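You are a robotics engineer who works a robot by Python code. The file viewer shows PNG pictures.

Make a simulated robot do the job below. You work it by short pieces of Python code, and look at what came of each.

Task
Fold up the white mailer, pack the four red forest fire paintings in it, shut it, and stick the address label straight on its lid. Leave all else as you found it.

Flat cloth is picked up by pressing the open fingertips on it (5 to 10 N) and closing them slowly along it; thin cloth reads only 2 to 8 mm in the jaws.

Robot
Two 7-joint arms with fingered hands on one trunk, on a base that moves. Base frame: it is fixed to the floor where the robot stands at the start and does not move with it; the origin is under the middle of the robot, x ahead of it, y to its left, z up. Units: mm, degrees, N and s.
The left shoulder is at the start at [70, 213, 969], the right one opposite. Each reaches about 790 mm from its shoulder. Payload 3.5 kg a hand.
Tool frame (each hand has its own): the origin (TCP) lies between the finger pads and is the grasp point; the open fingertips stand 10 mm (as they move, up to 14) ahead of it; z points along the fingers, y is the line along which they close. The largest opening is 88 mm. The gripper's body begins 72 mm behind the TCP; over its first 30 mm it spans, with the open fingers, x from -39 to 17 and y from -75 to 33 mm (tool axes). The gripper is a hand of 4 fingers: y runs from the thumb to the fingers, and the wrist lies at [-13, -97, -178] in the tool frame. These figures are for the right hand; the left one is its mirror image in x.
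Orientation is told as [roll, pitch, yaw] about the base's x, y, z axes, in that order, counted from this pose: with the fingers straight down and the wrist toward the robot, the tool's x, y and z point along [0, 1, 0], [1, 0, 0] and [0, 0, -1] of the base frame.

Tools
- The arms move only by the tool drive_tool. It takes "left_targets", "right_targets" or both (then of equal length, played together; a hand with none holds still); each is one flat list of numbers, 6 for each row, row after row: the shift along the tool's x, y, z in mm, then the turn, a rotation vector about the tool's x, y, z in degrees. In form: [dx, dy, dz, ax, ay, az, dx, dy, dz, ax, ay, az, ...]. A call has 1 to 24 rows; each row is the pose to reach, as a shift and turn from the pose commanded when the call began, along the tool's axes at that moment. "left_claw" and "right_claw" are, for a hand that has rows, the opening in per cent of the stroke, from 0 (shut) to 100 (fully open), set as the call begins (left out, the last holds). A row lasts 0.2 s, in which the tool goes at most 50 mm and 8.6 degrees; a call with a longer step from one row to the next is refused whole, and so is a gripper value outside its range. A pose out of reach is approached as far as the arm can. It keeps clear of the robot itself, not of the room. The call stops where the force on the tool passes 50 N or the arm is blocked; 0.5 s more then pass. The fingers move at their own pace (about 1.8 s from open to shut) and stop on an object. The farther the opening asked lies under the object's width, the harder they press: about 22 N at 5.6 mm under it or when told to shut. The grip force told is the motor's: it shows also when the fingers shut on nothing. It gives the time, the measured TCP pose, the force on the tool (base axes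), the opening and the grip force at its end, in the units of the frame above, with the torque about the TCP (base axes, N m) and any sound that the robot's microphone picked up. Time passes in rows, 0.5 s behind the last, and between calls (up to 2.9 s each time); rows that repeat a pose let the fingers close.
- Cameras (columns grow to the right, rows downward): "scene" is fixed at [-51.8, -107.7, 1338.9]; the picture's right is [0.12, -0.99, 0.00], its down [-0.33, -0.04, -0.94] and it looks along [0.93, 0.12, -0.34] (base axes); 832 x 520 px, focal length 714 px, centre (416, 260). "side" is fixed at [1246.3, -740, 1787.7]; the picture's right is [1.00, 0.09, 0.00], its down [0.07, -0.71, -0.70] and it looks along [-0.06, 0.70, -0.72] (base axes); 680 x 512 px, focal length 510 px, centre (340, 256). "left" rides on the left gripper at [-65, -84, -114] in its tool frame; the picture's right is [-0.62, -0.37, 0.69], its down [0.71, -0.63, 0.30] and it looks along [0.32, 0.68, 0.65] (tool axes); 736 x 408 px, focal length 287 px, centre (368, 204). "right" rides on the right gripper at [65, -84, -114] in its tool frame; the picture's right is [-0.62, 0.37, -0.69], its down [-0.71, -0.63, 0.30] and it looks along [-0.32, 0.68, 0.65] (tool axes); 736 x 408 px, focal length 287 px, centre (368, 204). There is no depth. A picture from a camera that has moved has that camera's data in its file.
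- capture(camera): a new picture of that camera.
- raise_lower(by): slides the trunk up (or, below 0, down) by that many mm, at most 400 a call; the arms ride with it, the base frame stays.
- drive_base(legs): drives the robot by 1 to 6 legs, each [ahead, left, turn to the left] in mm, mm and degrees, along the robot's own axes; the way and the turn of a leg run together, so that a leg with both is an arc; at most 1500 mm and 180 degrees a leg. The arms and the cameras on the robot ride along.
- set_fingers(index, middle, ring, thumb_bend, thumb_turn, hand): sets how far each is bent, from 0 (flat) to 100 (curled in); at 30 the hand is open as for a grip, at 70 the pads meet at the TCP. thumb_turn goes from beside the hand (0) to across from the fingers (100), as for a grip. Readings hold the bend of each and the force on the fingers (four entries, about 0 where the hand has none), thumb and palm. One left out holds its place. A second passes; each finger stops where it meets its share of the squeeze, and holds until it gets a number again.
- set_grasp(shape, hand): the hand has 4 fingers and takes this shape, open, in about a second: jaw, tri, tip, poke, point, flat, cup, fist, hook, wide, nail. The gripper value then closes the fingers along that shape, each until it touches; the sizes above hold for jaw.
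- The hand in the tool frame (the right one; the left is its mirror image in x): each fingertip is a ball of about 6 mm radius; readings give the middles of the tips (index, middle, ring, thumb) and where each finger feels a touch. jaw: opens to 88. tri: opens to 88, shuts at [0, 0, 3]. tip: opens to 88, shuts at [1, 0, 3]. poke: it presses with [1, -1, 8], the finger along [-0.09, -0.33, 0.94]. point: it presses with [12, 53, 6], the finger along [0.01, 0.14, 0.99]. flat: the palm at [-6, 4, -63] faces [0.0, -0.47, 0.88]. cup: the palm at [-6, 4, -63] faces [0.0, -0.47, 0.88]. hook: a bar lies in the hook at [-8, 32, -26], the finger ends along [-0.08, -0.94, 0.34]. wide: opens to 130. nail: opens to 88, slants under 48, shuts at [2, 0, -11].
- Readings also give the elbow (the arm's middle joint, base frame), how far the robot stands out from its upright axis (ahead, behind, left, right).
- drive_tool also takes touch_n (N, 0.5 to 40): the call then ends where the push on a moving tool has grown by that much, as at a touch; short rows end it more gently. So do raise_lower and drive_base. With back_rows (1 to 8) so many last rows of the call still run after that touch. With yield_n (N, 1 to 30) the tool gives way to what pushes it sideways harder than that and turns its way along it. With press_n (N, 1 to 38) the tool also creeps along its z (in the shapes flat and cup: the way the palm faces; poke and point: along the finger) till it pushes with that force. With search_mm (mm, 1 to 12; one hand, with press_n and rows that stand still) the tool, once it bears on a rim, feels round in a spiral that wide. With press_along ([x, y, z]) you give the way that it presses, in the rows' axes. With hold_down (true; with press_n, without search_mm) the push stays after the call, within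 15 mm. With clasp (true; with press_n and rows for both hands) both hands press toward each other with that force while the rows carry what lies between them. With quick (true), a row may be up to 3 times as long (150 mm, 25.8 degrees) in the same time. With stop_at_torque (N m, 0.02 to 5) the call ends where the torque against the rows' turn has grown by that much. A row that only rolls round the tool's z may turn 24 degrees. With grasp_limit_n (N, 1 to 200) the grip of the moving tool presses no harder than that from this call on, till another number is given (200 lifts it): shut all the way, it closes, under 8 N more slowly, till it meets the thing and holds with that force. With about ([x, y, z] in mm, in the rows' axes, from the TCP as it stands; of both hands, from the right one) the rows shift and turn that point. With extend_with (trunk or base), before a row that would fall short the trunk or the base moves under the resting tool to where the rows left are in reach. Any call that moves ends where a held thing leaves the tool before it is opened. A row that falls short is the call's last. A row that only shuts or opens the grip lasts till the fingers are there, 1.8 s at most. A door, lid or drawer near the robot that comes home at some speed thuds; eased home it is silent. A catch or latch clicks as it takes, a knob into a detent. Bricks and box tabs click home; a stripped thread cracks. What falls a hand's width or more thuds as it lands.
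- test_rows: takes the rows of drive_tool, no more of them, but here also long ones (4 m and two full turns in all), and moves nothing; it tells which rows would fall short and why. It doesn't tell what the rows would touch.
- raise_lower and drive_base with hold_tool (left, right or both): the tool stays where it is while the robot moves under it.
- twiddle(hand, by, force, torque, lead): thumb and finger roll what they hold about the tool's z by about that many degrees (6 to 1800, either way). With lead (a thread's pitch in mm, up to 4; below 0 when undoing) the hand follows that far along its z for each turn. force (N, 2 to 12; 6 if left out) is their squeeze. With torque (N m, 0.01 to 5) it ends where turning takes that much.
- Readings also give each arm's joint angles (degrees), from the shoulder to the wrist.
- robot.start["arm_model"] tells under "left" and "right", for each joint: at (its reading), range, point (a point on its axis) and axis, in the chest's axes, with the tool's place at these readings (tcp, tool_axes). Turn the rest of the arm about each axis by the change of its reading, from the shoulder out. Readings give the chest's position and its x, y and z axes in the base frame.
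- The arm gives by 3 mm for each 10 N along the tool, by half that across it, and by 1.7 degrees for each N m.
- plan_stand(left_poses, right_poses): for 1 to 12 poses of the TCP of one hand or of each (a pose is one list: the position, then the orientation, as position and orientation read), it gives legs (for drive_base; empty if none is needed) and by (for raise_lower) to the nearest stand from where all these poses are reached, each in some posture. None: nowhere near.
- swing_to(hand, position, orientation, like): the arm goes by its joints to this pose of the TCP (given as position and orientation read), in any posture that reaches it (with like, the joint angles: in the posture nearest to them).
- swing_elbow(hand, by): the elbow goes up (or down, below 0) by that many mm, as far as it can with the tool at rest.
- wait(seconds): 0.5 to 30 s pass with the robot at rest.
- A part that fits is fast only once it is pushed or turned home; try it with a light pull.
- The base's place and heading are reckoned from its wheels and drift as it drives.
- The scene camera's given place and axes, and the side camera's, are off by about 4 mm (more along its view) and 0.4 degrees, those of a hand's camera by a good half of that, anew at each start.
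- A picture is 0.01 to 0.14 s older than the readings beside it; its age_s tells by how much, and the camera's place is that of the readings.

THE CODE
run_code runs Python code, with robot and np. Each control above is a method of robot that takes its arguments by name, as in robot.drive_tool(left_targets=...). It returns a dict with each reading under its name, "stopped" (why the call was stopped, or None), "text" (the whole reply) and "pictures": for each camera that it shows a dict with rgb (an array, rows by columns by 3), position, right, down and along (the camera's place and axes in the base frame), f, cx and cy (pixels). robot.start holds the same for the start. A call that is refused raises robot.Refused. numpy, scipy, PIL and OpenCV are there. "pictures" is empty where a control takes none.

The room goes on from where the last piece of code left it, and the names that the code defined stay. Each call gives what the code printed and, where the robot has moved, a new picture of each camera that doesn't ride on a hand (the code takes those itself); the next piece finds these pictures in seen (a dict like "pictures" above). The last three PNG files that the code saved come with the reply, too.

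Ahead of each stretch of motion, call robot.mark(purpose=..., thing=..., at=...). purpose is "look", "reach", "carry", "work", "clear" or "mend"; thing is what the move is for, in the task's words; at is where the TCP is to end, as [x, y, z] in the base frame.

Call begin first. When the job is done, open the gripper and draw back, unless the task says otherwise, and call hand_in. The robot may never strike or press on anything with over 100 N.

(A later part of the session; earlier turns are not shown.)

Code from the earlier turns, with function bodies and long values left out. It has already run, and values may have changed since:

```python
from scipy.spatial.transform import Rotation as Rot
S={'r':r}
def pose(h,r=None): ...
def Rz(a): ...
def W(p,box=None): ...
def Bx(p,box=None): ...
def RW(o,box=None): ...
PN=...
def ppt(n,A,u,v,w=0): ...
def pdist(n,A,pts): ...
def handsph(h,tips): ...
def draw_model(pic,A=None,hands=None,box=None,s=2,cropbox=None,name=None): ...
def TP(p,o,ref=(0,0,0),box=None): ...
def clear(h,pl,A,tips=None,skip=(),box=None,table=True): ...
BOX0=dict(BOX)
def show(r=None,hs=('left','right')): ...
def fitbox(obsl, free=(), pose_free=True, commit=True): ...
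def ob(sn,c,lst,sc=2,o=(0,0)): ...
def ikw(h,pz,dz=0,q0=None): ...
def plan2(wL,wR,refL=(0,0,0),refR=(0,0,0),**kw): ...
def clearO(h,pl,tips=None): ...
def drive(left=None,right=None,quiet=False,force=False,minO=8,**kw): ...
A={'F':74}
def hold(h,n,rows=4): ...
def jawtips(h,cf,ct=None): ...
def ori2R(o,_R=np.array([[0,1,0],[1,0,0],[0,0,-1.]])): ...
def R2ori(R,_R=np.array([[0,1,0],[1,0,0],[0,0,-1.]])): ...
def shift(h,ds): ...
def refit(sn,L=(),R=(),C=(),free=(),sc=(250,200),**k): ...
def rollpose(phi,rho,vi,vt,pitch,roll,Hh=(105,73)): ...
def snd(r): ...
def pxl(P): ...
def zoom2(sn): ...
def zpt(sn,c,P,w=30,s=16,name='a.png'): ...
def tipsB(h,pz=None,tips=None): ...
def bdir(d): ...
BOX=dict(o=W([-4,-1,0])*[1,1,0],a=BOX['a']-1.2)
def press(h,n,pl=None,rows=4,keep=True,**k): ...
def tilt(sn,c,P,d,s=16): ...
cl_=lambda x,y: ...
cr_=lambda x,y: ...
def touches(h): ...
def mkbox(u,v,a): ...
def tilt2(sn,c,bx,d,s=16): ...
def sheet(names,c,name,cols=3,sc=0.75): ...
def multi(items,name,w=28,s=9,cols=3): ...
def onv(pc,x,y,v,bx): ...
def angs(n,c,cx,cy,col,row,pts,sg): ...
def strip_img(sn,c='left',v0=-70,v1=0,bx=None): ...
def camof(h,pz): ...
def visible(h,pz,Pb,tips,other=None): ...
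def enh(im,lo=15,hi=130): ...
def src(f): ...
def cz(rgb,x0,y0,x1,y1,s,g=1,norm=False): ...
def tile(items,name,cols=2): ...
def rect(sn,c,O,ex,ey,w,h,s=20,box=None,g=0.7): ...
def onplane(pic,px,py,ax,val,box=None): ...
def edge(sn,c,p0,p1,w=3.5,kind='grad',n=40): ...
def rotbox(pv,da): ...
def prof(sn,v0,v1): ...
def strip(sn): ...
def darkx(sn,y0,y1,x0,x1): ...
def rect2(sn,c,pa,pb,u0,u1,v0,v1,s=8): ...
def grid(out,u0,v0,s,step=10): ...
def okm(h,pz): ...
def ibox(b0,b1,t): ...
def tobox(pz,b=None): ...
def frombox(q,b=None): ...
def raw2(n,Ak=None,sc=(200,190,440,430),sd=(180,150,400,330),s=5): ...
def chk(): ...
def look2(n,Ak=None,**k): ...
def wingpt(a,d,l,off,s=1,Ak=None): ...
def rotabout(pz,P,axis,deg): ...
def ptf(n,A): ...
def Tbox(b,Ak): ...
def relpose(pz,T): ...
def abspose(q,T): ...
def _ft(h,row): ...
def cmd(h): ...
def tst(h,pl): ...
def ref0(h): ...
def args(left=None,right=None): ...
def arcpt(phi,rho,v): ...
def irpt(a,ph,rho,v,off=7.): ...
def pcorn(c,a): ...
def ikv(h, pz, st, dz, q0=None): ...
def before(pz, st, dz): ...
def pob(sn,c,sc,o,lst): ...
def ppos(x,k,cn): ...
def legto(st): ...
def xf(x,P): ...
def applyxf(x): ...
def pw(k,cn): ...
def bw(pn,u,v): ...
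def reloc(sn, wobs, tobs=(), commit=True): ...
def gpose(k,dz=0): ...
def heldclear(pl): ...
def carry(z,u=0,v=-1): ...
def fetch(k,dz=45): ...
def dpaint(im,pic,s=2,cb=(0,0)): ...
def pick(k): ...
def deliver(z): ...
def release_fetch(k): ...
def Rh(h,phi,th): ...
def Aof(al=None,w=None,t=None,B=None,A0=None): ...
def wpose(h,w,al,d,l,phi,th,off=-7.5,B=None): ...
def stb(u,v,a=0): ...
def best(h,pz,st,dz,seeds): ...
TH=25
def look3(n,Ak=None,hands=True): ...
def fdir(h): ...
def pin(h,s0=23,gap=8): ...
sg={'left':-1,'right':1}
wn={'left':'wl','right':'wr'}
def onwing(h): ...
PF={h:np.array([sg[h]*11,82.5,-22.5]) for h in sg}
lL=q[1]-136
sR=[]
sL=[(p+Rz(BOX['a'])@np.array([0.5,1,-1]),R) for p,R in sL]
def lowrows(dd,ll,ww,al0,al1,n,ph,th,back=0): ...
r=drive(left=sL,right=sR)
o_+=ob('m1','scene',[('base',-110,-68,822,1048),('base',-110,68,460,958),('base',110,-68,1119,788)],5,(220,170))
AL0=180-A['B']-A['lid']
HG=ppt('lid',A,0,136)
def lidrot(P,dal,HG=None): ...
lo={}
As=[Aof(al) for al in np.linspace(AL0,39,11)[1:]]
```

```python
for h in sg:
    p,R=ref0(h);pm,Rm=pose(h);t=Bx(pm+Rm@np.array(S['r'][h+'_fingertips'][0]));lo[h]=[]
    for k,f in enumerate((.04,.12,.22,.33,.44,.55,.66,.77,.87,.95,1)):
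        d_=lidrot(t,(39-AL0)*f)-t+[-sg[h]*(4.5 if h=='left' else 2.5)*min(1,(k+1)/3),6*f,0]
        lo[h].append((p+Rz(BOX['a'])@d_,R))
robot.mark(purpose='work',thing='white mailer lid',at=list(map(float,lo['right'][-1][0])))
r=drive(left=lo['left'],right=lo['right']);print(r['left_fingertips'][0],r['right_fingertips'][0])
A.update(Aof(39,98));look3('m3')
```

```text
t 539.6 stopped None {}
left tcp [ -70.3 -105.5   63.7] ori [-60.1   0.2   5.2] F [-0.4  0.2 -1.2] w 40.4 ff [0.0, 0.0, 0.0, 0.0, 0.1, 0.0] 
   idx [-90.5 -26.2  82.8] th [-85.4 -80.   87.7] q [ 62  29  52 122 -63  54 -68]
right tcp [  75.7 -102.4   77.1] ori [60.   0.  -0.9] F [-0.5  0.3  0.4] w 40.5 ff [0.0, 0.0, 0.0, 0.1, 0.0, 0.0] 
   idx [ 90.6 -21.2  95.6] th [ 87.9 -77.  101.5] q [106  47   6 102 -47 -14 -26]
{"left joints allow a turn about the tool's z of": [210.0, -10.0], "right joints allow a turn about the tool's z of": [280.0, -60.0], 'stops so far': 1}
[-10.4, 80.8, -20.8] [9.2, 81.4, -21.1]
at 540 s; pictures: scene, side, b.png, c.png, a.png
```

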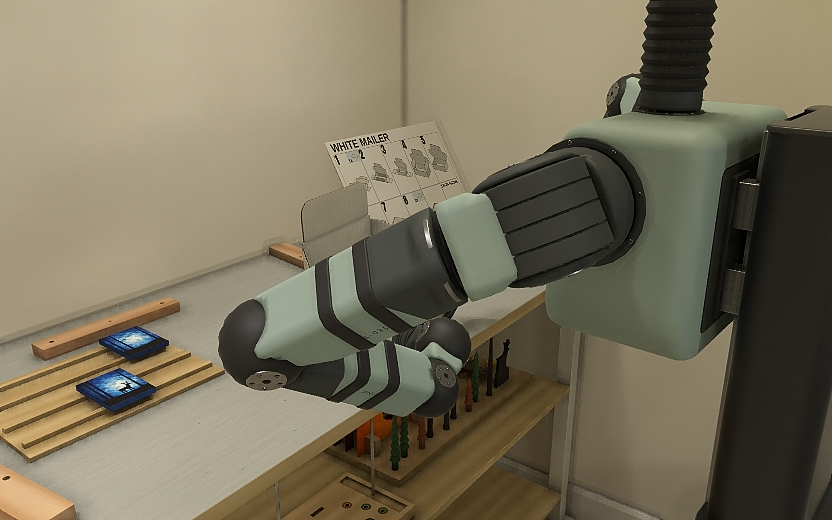

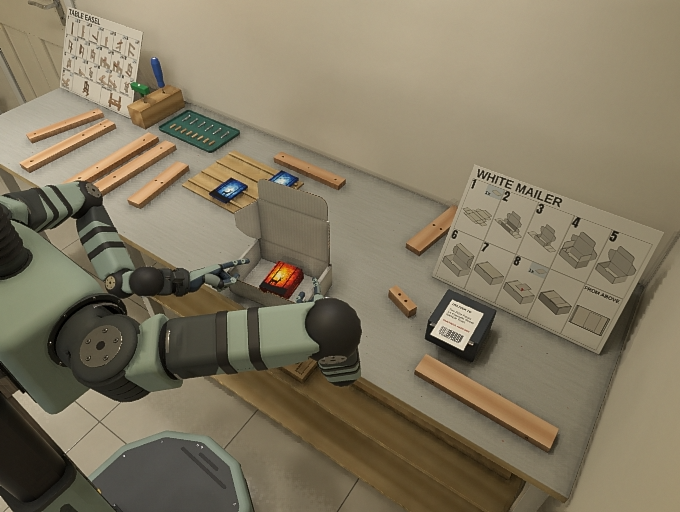

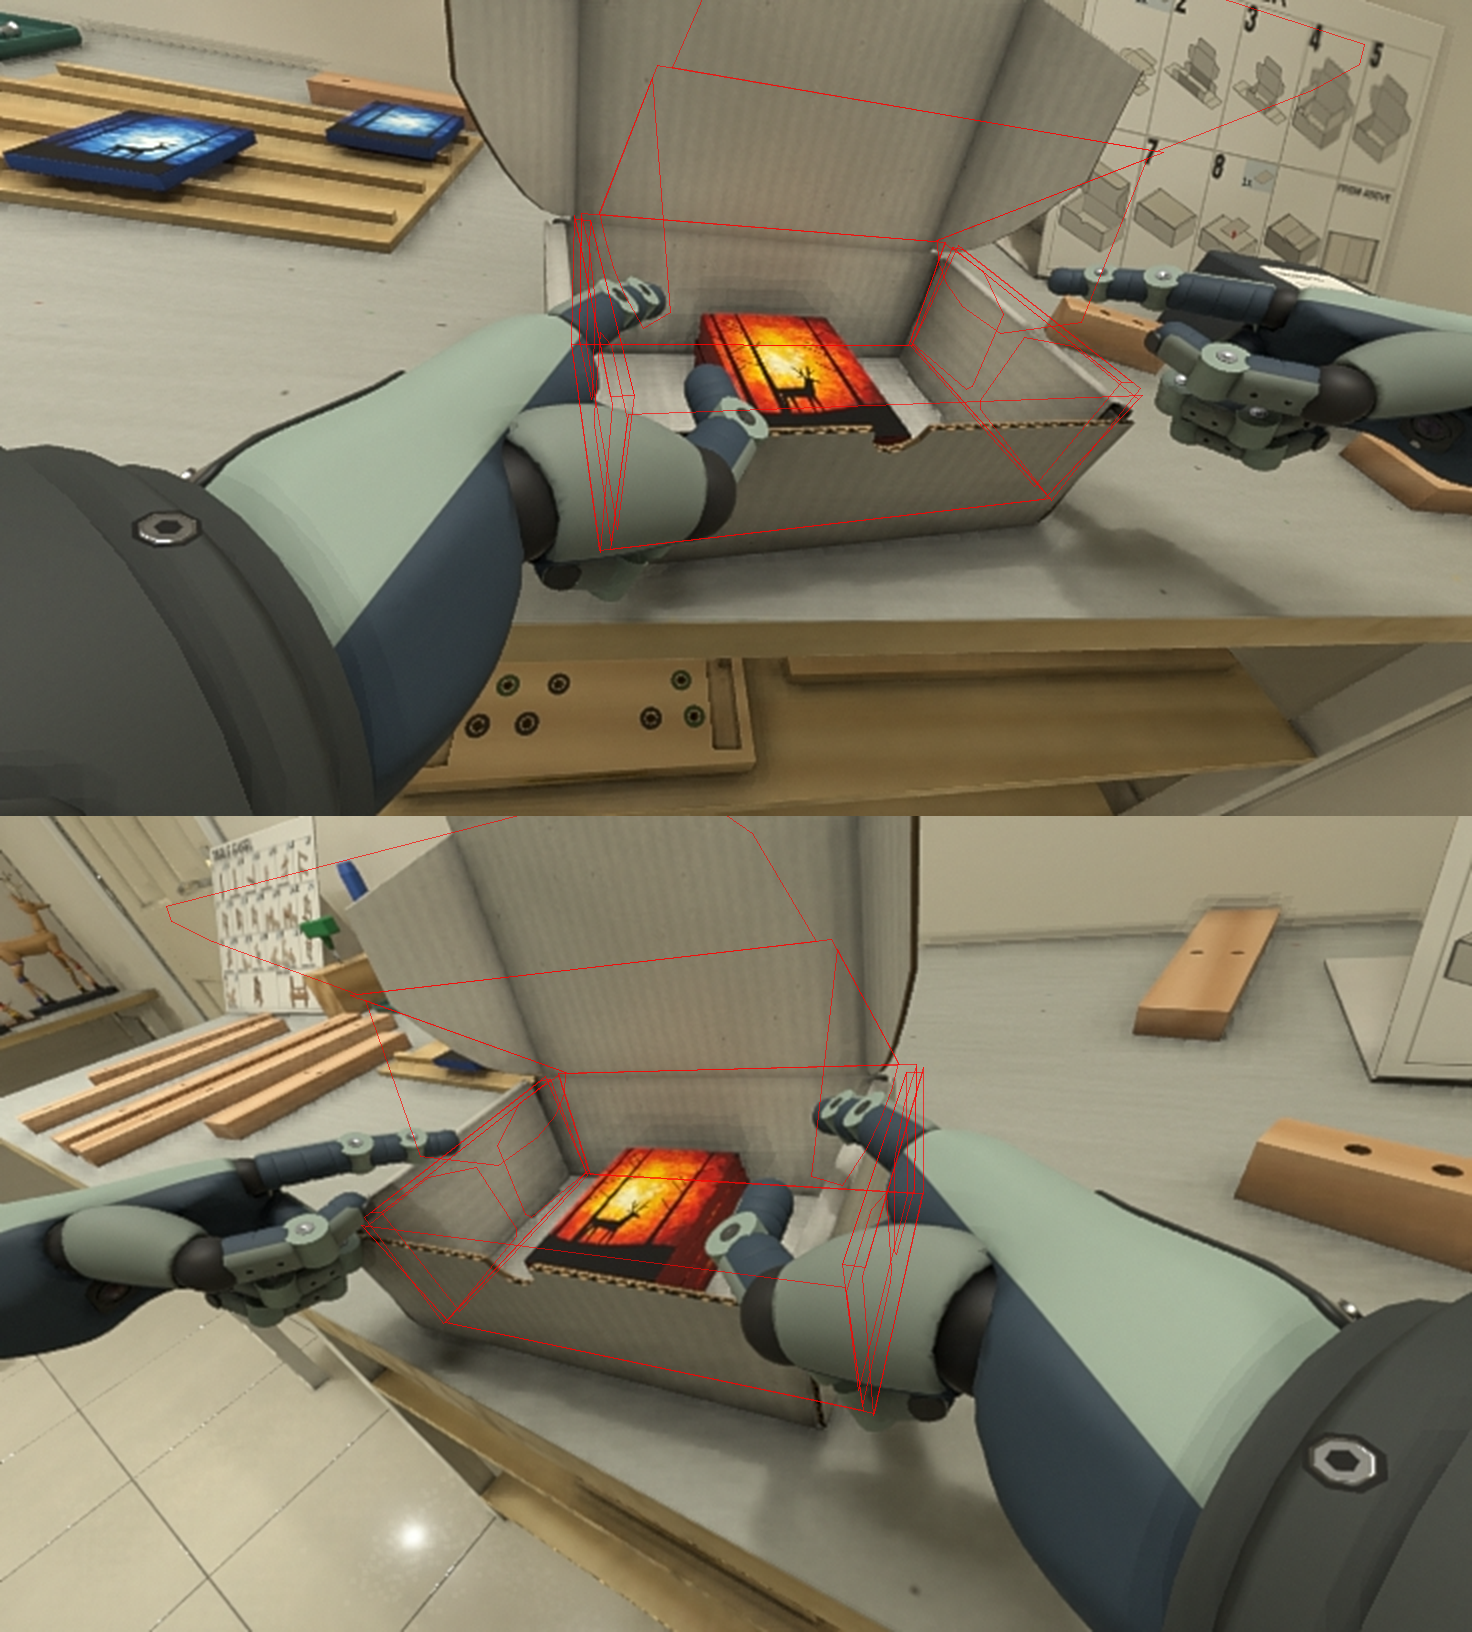

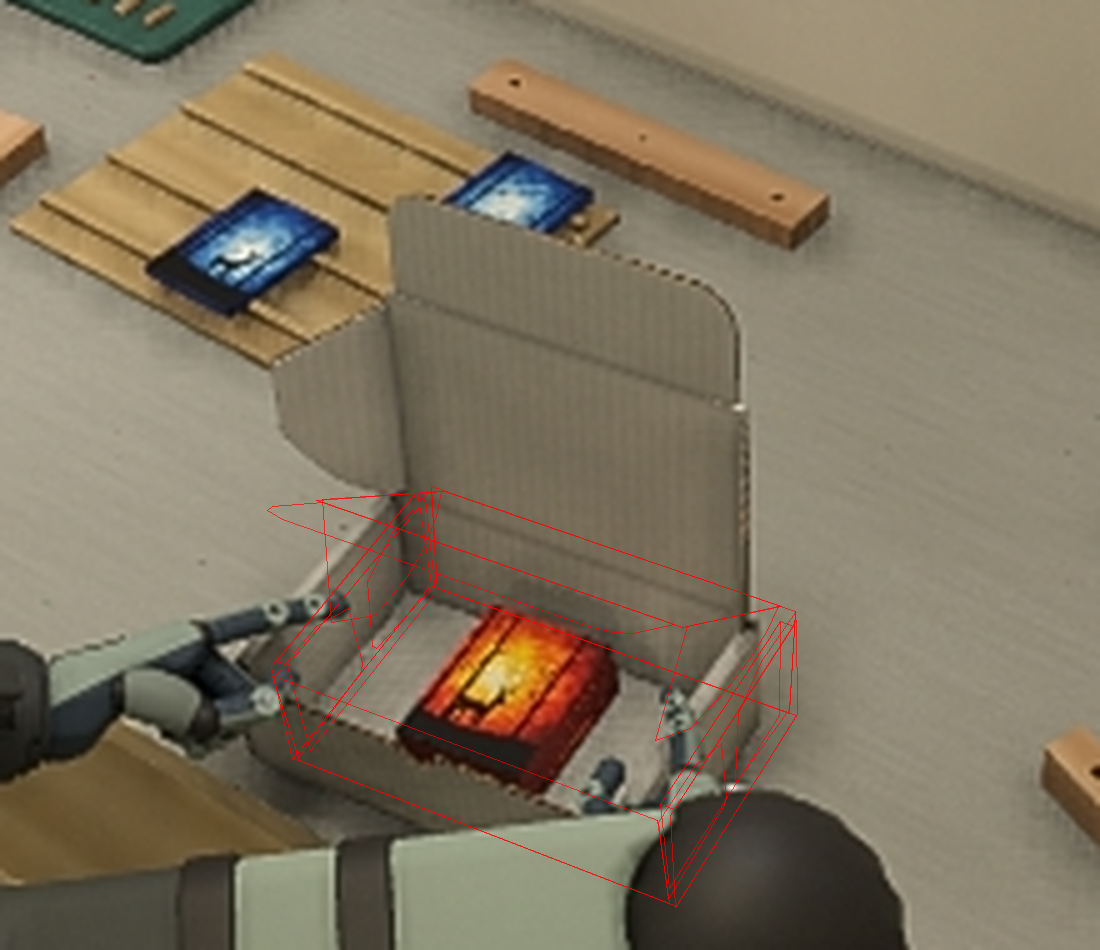

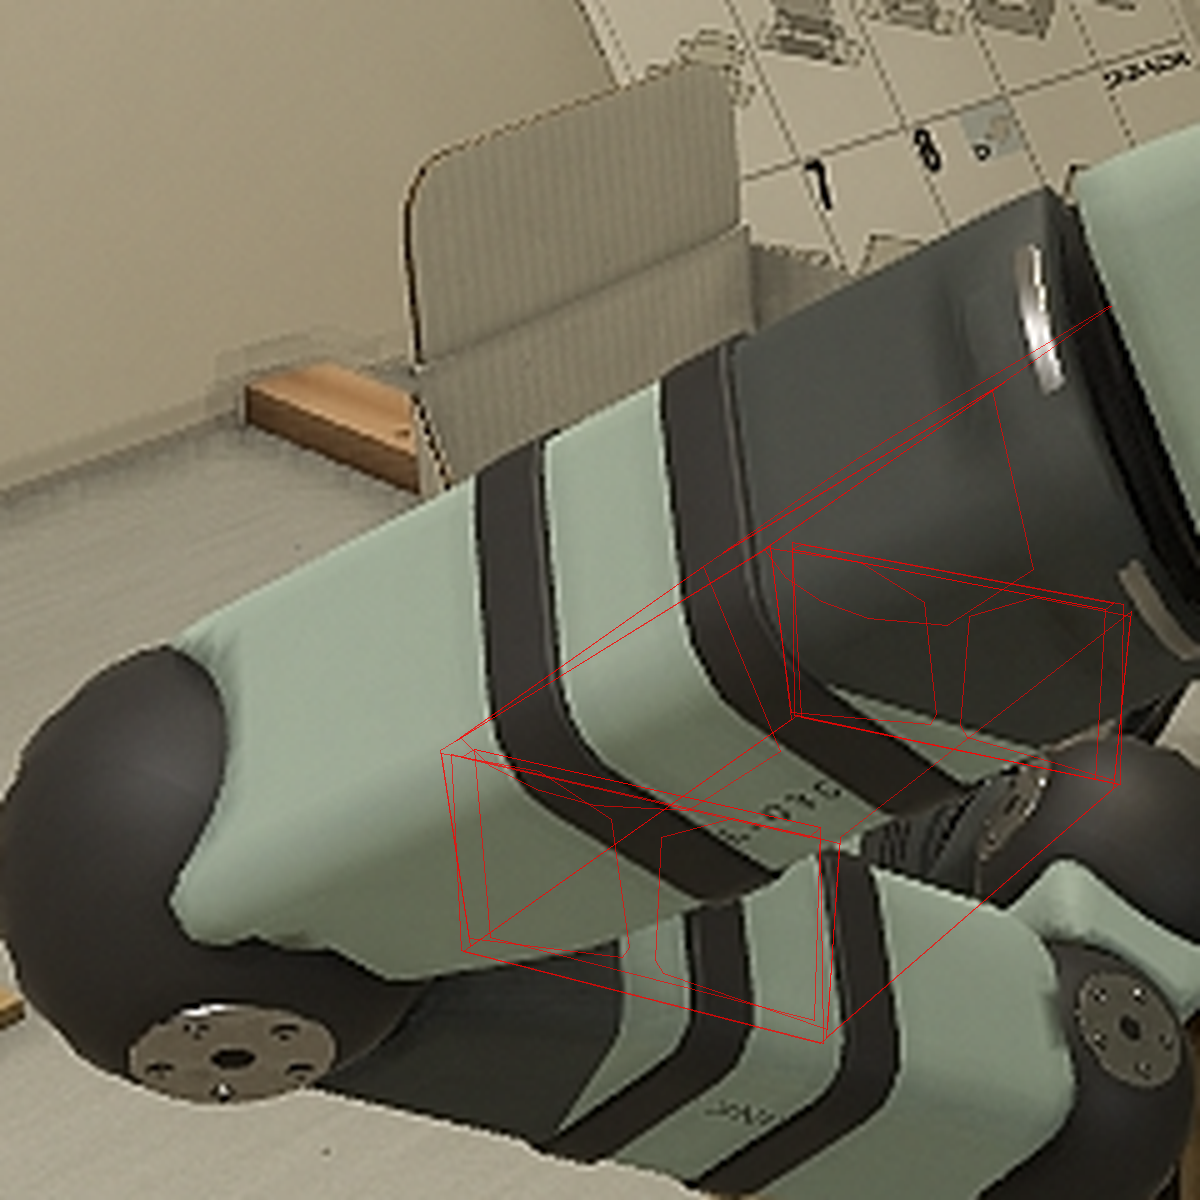

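```python
o_=ob('m3','left',[('base',110,-68,1038,521),('lid',-97,136,577,222),('wl',-158,194,452,80),('wr',158,238,1143,72),('wr',158,194,1092,167),('base',101,66,902,356)])
o_+=ob('m3','right',[('base',110,-68,822,609),('wl',-158,238,348,91),('wl',-158,194,385,155),('wr',158,194,915,154),('base',-101,66,565,360)])
o_+=ob('m3','side',[('lid',-97,266,387,291),('lid',97,266,746,407),('wl',-158,238,273,365),('wl',-158,194,283,437)],5,(180,140))
o_+=ob('m3','scene',[('lid',-97,266,413,369),('lid',97,266,748,227)],5,(220,170))
A.update(Aof(92,58));fitbox(o_,free=('B','lid','wl','wr'))
AL0=180-A['B']-A['lid'];print(AL0,Bx(np.array(S['r']['chest position'])),[Bx(W([u,-68,0]),BOX0).round() for u in(-110,110)]);show()
def pinchpose(h,Ak,d,l,lam,w=None,wy=None):
    # tool on the wing: thumb outside, fingers inside, coming down the lid, leaning by lam toward the wing's free edge
    n=wn[h];s=sg[h];A2=dict(Ak);A2[n]=Ak[n] if w is None else w
    P=ppt(n,A2,s*(97+d),136+l,0);A2[n]=A2[n] if wy is None else wy
    Rw,tw=ptf(n,A2);ed=Rw@np.array([s,0,0]);el=Rw@np.array([0,1,0]);y=Rw@np.array([0,0,1.]);la=np.radians(lam)
    z=-(np.cos(la)*el+np.sin(la)*ed);R=Rz(BOX['a'])@np.c_[np.cross(y,z),y,z]
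    return TP(P,R,ref=(0,0,3))
for lam in(10,20,30):
    q0=[120,20,20,100,0,0,-70];o=[]
    for al,w in((AL0,A['wl']),(AL0,94),(65,94),(45,94),(33,94)):
        pz=pinchpose('left',Aof(al,w),42,92,lam);q,e,m=ikw('left',pz,0,q0);q0=q;o.append((q.tolist(),e,m,clear('left',[pz],Aof(al,w),tips=jawtips('left',.02),skip=('idxT','midT','ringT','thT'))[0]))
    print(lam);[print('  ',x) for x in o]
look3('m4')
```

```text
box in BOX0 [-50.1 -10.1   0. ] 3.76 {'B': np.float64(86.1), 'lid': np.float64(0.2), 'wl': np.float64(49.5), 'wr': np.float64(58.6)} res [ 1.4 -1.3 -3.3 -1.2  0.1 -2.1  1.8 -3.2 -0.7  4.4 -4.  -0.9 -0.1  1.9 -4.2  3.2  1.  18.9 -0.1 -1.   3.9  0.5  1.  -0.2  0.1  0.7  0.6 -0.3  0.6
 -0.6 -0.1  0.5 -0.  -0.5]
93.70585953021991 [-166.1 -494.9  369.6] [array([-155.,  -85.,    0.]), array([ 64., -71.,   0.])]
t 539.6 stopped None {}
left tcp [-52.  -99.4  63.7] ori [-60.1   0.2   6.7] F [-0.4  0.2 -1.2] w 40.4 ff [0.0, 0.0, 0.0, 0.0, 0.1, 0.0] 
   idx [-74.2 -20.6  82.8] th [-67.7 -74.3  87.7] q [ 62  29  52 122 -63  54 -68]
right tcp [ 93.9 -92.5  77.1] ori [60.   0.   0.6] F [-0.5  0.3  0.4] w 40.5 ff [0.0, 0.0, 0.0, 0.1, 0.0, 0.0] 
   idx [106.7 -10.9  95.6] th [105.4 -66.7 101.5] q [106  47   6 102 -47 -14 -26]
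{"left joints allow a turn about the tool's z of": [210.0, -10.0], "right joints allow a turn about the tool's z of": [280.0, -60.0], 'stops so far': 1}
10
   ([116, 11, 20, 68, -31, -60, -93], 0, 34, (3, 'mid', 'wl'))
   ([124, 18, 37, 94, 7, -19, -77], 0, 41, (3, 'mid', 'wl'))
   ([117, 25, 47, 121, 17, 31, -95], 0, 23, (3, 'mid', 'wl'))
   ([115, 4, 24, 126, -20, 65, -114], 0, 18, (3, 'mid', 'wl'))
   ([110, -16, 25, 123, 30, 85, -61], 0, 7, (3, 'mid', 'wl'))
20
   ([121, 13, 15, 78, -33, -47, -101], 0, 36, (3, 'mid', 'wl'))
   ([125, 20, 40, 102, 13, -6, -83], 0, 42, (3, 'mid', 'wl'))
   ([116, 22, 45, 125, 13, 46, -101], 0, 19, (3, 'mid', 'wl'))
   ([118, -16, 20, 126, 5, 80, -78], 0, 7, (3, 'mid', 'wl'))
   ([98, -7, 33, 118, 47, 98, -66], 0, 16, (3, 'mid', 'wl'))
30
   ([124, 14, 11, 87, -37, -35, -109], 0, 37, (3, 'mid', 'wl'))
   ([125, 22, 43, 109, 16, 8, -88], 0, 35, (3, 'mid', 'wl'))
   ([118, 13, 35, 127, 1, 59, -106], 0, 17, (3, 'mid', 'wl'))
   ([104, -6, 35, 122, 44, 93, -68], 0, 17, (3, 'mid', 'wl'))
   ([92, -7, 32, 113, 43, 108, -76], 0, 7, (3, 'mid', 'wl'))
at 540 s; pictures: b.png, c.png, a.png
```

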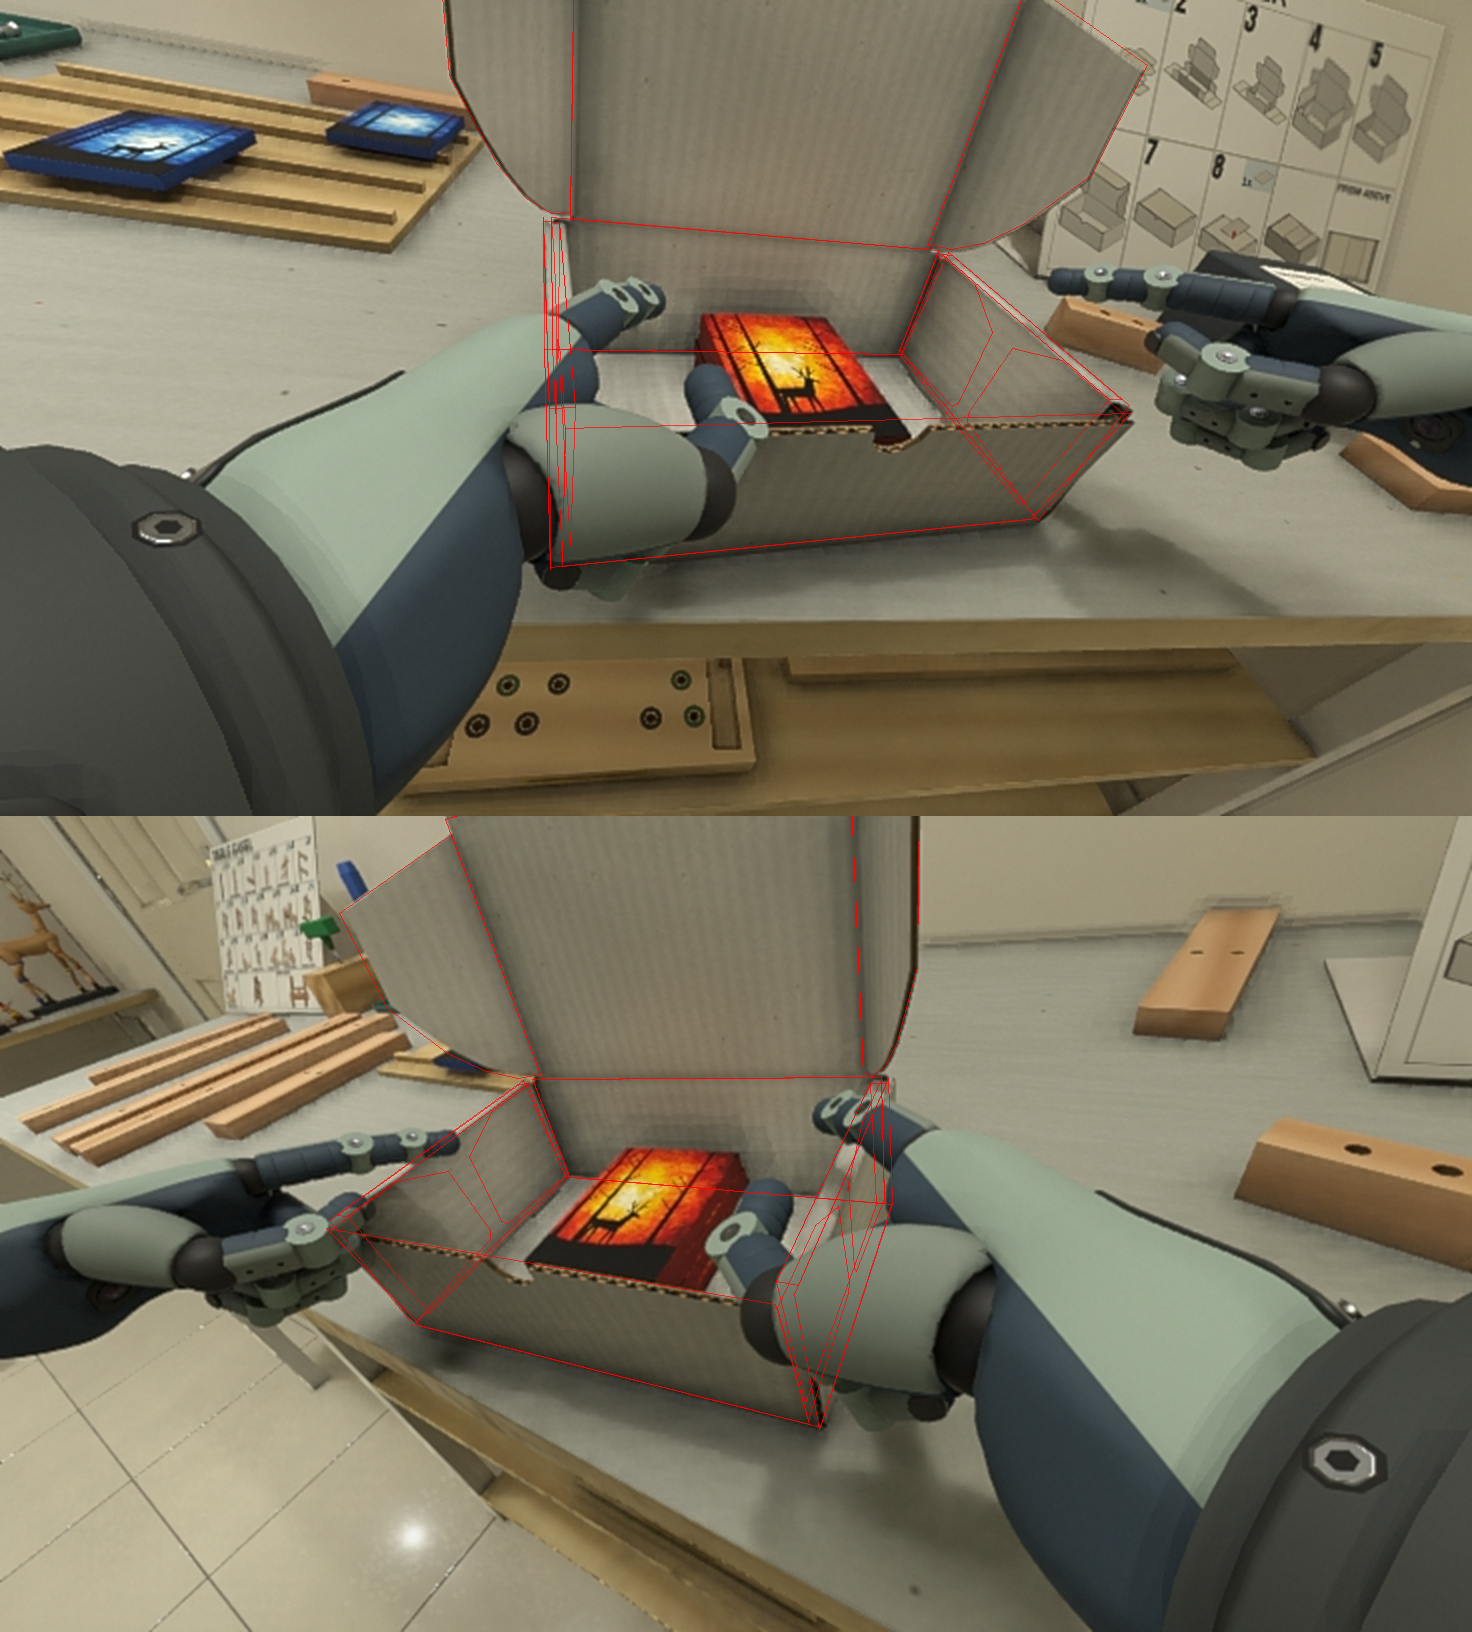

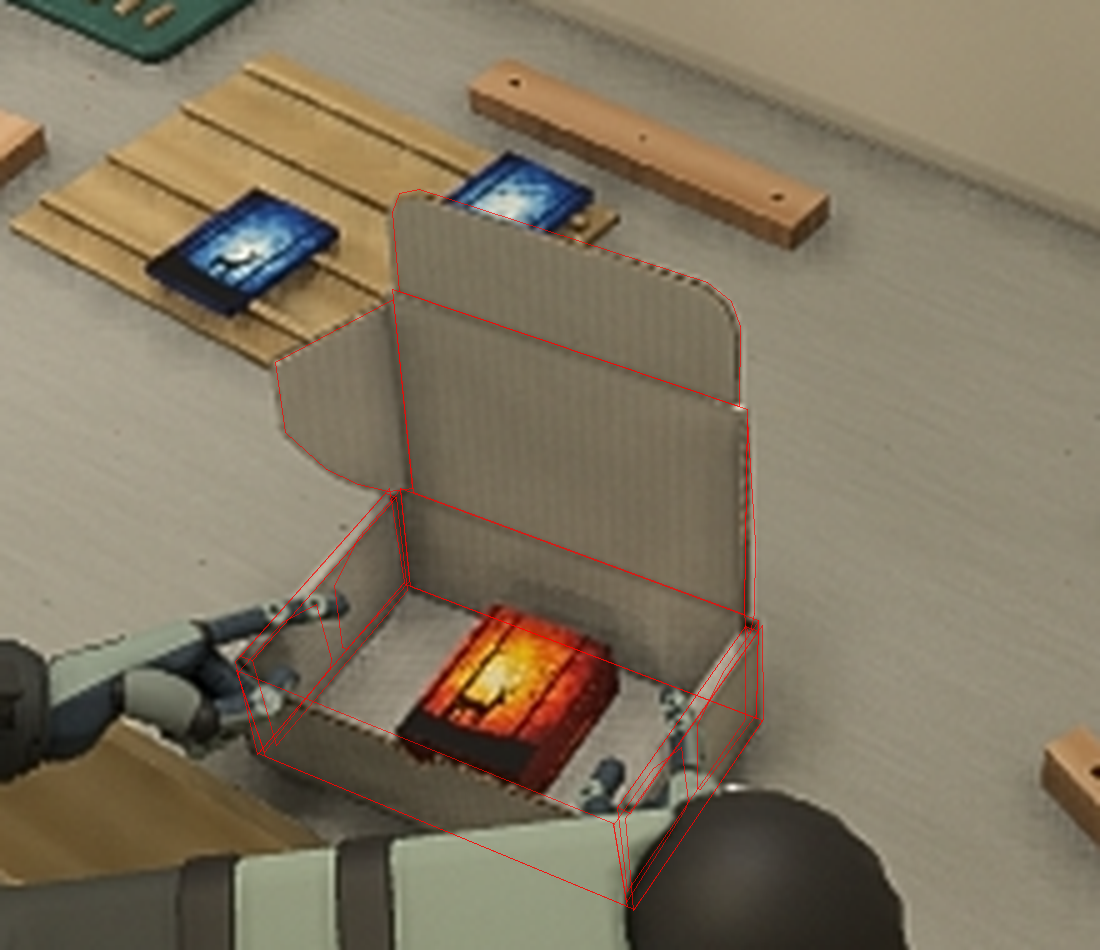

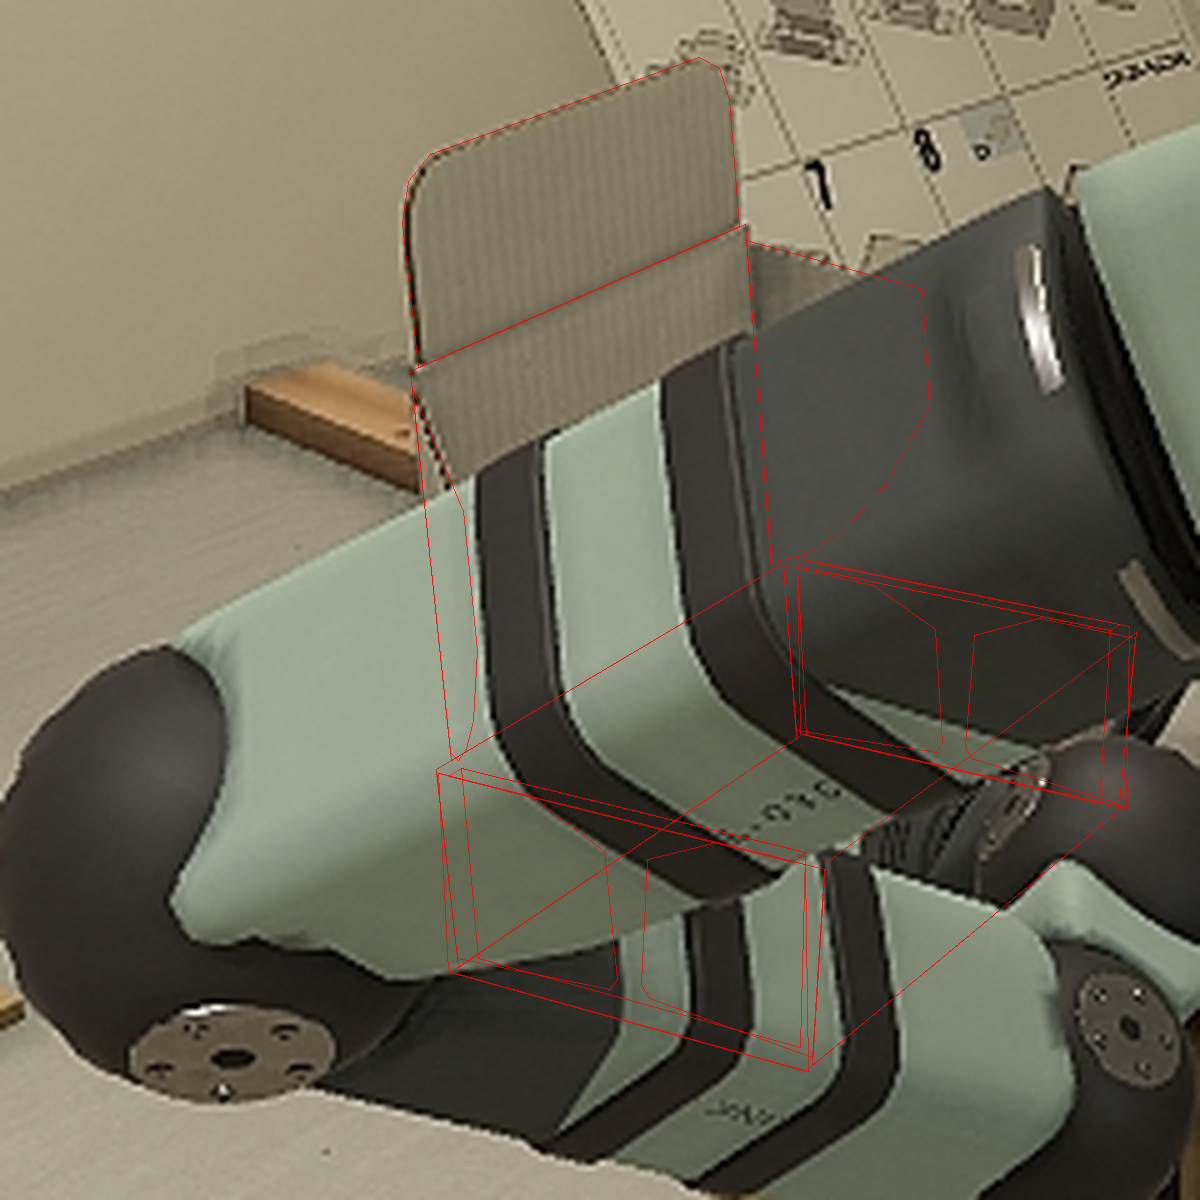

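```python
look3('n0')
show(S['r'],['left','right'])
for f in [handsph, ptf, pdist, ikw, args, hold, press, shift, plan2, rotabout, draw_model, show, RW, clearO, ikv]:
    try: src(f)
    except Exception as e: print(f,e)
print(PN)
```

```text
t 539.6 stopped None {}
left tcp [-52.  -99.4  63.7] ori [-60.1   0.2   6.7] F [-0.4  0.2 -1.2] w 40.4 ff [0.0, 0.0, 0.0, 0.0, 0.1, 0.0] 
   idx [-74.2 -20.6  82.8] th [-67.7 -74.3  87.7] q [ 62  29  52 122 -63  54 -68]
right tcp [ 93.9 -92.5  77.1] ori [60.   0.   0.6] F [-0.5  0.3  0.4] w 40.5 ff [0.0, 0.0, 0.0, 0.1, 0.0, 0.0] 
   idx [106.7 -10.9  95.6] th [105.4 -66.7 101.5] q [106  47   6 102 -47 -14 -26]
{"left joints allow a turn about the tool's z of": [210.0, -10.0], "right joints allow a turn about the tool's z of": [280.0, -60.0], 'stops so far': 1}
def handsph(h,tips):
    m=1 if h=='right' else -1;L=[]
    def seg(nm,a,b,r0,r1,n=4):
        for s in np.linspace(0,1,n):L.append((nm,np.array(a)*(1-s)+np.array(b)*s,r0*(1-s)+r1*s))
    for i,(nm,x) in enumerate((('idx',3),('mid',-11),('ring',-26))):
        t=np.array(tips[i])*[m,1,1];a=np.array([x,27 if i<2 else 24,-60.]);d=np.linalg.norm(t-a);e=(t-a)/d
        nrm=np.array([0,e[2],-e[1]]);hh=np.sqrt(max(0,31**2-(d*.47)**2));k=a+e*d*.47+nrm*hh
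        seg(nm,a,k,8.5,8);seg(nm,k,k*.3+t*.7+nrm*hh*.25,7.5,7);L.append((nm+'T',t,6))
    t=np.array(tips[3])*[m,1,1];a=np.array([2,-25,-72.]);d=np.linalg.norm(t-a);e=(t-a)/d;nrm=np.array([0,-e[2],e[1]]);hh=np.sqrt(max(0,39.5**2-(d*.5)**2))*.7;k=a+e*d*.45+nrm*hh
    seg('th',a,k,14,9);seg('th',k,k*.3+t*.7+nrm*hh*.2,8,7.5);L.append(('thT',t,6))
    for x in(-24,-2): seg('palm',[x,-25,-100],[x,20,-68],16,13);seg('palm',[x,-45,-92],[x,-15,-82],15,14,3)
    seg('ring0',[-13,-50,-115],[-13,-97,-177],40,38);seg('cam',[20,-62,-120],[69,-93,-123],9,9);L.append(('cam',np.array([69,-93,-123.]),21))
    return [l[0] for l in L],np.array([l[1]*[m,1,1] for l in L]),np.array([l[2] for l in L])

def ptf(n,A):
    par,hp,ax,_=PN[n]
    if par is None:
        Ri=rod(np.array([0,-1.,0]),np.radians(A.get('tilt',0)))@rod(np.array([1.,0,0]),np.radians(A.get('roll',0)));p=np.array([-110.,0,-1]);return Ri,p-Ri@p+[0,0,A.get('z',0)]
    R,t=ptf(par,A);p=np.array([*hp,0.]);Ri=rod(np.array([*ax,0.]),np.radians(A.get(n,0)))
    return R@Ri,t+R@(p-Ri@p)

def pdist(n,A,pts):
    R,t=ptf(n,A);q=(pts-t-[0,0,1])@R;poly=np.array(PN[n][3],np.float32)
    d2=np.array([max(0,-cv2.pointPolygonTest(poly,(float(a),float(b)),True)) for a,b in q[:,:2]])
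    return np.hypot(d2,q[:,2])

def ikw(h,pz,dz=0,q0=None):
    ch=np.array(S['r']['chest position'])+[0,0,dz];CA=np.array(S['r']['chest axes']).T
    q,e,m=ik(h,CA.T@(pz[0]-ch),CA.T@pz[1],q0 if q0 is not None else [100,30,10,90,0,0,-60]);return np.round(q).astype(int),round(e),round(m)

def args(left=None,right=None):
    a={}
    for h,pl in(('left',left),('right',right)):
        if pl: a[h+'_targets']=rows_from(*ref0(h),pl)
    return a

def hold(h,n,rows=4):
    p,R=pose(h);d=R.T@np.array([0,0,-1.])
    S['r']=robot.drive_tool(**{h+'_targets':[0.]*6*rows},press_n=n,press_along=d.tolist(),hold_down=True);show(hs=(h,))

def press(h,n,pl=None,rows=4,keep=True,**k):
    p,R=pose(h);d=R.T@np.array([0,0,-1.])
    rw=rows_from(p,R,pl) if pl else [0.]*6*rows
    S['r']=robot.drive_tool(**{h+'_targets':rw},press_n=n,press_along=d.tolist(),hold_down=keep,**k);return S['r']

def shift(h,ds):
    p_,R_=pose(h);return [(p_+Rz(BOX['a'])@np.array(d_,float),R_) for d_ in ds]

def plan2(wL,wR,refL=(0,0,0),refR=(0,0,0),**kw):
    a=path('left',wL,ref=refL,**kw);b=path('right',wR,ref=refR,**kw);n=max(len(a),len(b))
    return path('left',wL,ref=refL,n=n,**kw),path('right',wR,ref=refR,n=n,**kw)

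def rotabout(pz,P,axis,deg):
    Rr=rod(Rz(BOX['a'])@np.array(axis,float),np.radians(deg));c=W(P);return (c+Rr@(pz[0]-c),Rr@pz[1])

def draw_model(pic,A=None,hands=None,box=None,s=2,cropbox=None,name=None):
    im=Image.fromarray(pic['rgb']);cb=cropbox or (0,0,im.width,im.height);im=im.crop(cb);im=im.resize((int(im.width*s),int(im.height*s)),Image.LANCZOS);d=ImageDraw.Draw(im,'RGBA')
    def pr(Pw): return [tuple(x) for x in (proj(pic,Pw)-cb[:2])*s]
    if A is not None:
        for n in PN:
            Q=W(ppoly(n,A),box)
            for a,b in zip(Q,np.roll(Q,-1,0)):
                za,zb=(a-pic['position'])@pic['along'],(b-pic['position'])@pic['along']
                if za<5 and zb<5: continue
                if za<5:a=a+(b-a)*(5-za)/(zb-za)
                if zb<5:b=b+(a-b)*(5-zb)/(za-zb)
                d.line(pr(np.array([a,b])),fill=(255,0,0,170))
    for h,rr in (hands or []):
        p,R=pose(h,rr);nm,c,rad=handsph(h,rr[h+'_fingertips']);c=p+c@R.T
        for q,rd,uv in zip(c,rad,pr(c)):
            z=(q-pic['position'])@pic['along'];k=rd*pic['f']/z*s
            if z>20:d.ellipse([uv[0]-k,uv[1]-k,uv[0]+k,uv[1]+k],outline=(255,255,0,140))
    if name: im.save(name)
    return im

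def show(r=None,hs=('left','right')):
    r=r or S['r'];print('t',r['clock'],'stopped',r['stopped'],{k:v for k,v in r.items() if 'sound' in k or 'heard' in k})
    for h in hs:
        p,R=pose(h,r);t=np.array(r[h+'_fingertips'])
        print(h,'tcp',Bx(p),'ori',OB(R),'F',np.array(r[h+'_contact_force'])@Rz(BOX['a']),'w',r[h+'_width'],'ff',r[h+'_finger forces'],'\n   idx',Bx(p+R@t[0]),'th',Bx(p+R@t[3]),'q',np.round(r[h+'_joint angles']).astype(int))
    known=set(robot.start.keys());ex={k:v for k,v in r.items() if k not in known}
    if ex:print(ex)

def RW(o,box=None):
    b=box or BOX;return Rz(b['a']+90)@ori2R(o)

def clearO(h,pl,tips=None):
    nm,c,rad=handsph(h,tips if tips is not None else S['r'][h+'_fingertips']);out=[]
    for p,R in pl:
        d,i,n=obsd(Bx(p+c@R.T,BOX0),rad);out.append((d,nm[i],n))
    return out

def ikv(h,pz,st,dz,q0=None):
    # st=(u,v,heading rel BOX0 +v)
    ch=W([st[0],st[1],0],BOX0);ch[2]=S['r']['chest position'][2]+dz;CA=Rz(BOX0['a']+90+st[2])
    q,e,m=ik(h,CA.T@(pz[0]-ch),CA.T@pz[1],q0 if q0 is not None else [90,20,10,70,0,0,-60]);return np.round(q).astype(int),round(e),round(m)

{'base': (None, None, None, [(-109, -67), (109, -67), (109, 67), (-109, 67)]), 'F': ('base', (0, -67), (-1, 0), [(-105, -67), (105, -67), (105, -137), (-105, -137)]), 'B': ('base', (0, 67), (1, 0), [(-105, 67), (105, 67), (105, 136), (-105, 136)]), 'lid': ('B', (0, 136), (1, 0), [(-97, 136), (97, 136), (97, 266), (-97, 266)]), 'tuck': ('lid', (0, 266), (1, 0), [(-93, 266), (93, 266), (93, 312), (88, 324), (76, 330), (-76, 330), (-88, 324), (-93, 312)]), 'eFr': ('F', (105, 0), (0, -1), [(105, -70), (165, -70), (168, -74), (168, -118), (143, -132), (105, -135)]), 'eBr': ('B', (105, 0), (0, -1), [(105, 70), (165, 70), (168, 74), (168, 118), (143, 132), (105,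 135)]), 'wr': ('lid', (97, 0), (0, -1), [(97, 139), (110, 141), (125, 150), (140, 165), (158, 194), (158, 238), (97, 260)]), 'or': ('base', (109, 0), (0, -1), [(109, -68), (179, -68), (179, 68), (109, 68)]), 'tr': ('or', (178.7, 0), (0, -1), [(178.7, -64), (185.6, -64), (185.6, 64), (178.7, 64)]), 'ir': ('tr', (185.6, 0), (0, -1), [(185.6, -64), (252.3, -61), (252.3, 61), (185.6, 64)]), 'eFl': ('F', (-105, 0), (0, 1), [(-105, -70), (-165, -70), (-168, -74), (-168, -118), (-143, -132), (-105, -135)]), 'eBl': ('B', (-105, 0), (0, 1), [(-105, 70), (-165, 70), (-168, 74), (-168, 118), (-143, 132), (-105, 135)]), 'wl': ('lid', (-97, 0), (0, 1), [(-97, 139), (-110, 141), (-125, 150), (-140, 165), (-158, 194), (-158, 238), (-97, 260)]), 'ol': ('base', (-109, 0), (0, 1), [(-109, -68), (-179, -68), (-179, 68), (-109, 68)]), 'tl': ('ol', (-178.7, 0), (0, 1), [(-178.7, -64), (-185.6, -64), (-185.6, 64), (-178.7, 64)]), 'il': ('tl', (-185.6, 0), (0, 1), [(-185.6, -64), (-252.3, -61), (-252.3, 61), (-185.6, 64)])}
at 540 s; pictures: b.png, c.png, a.png
```

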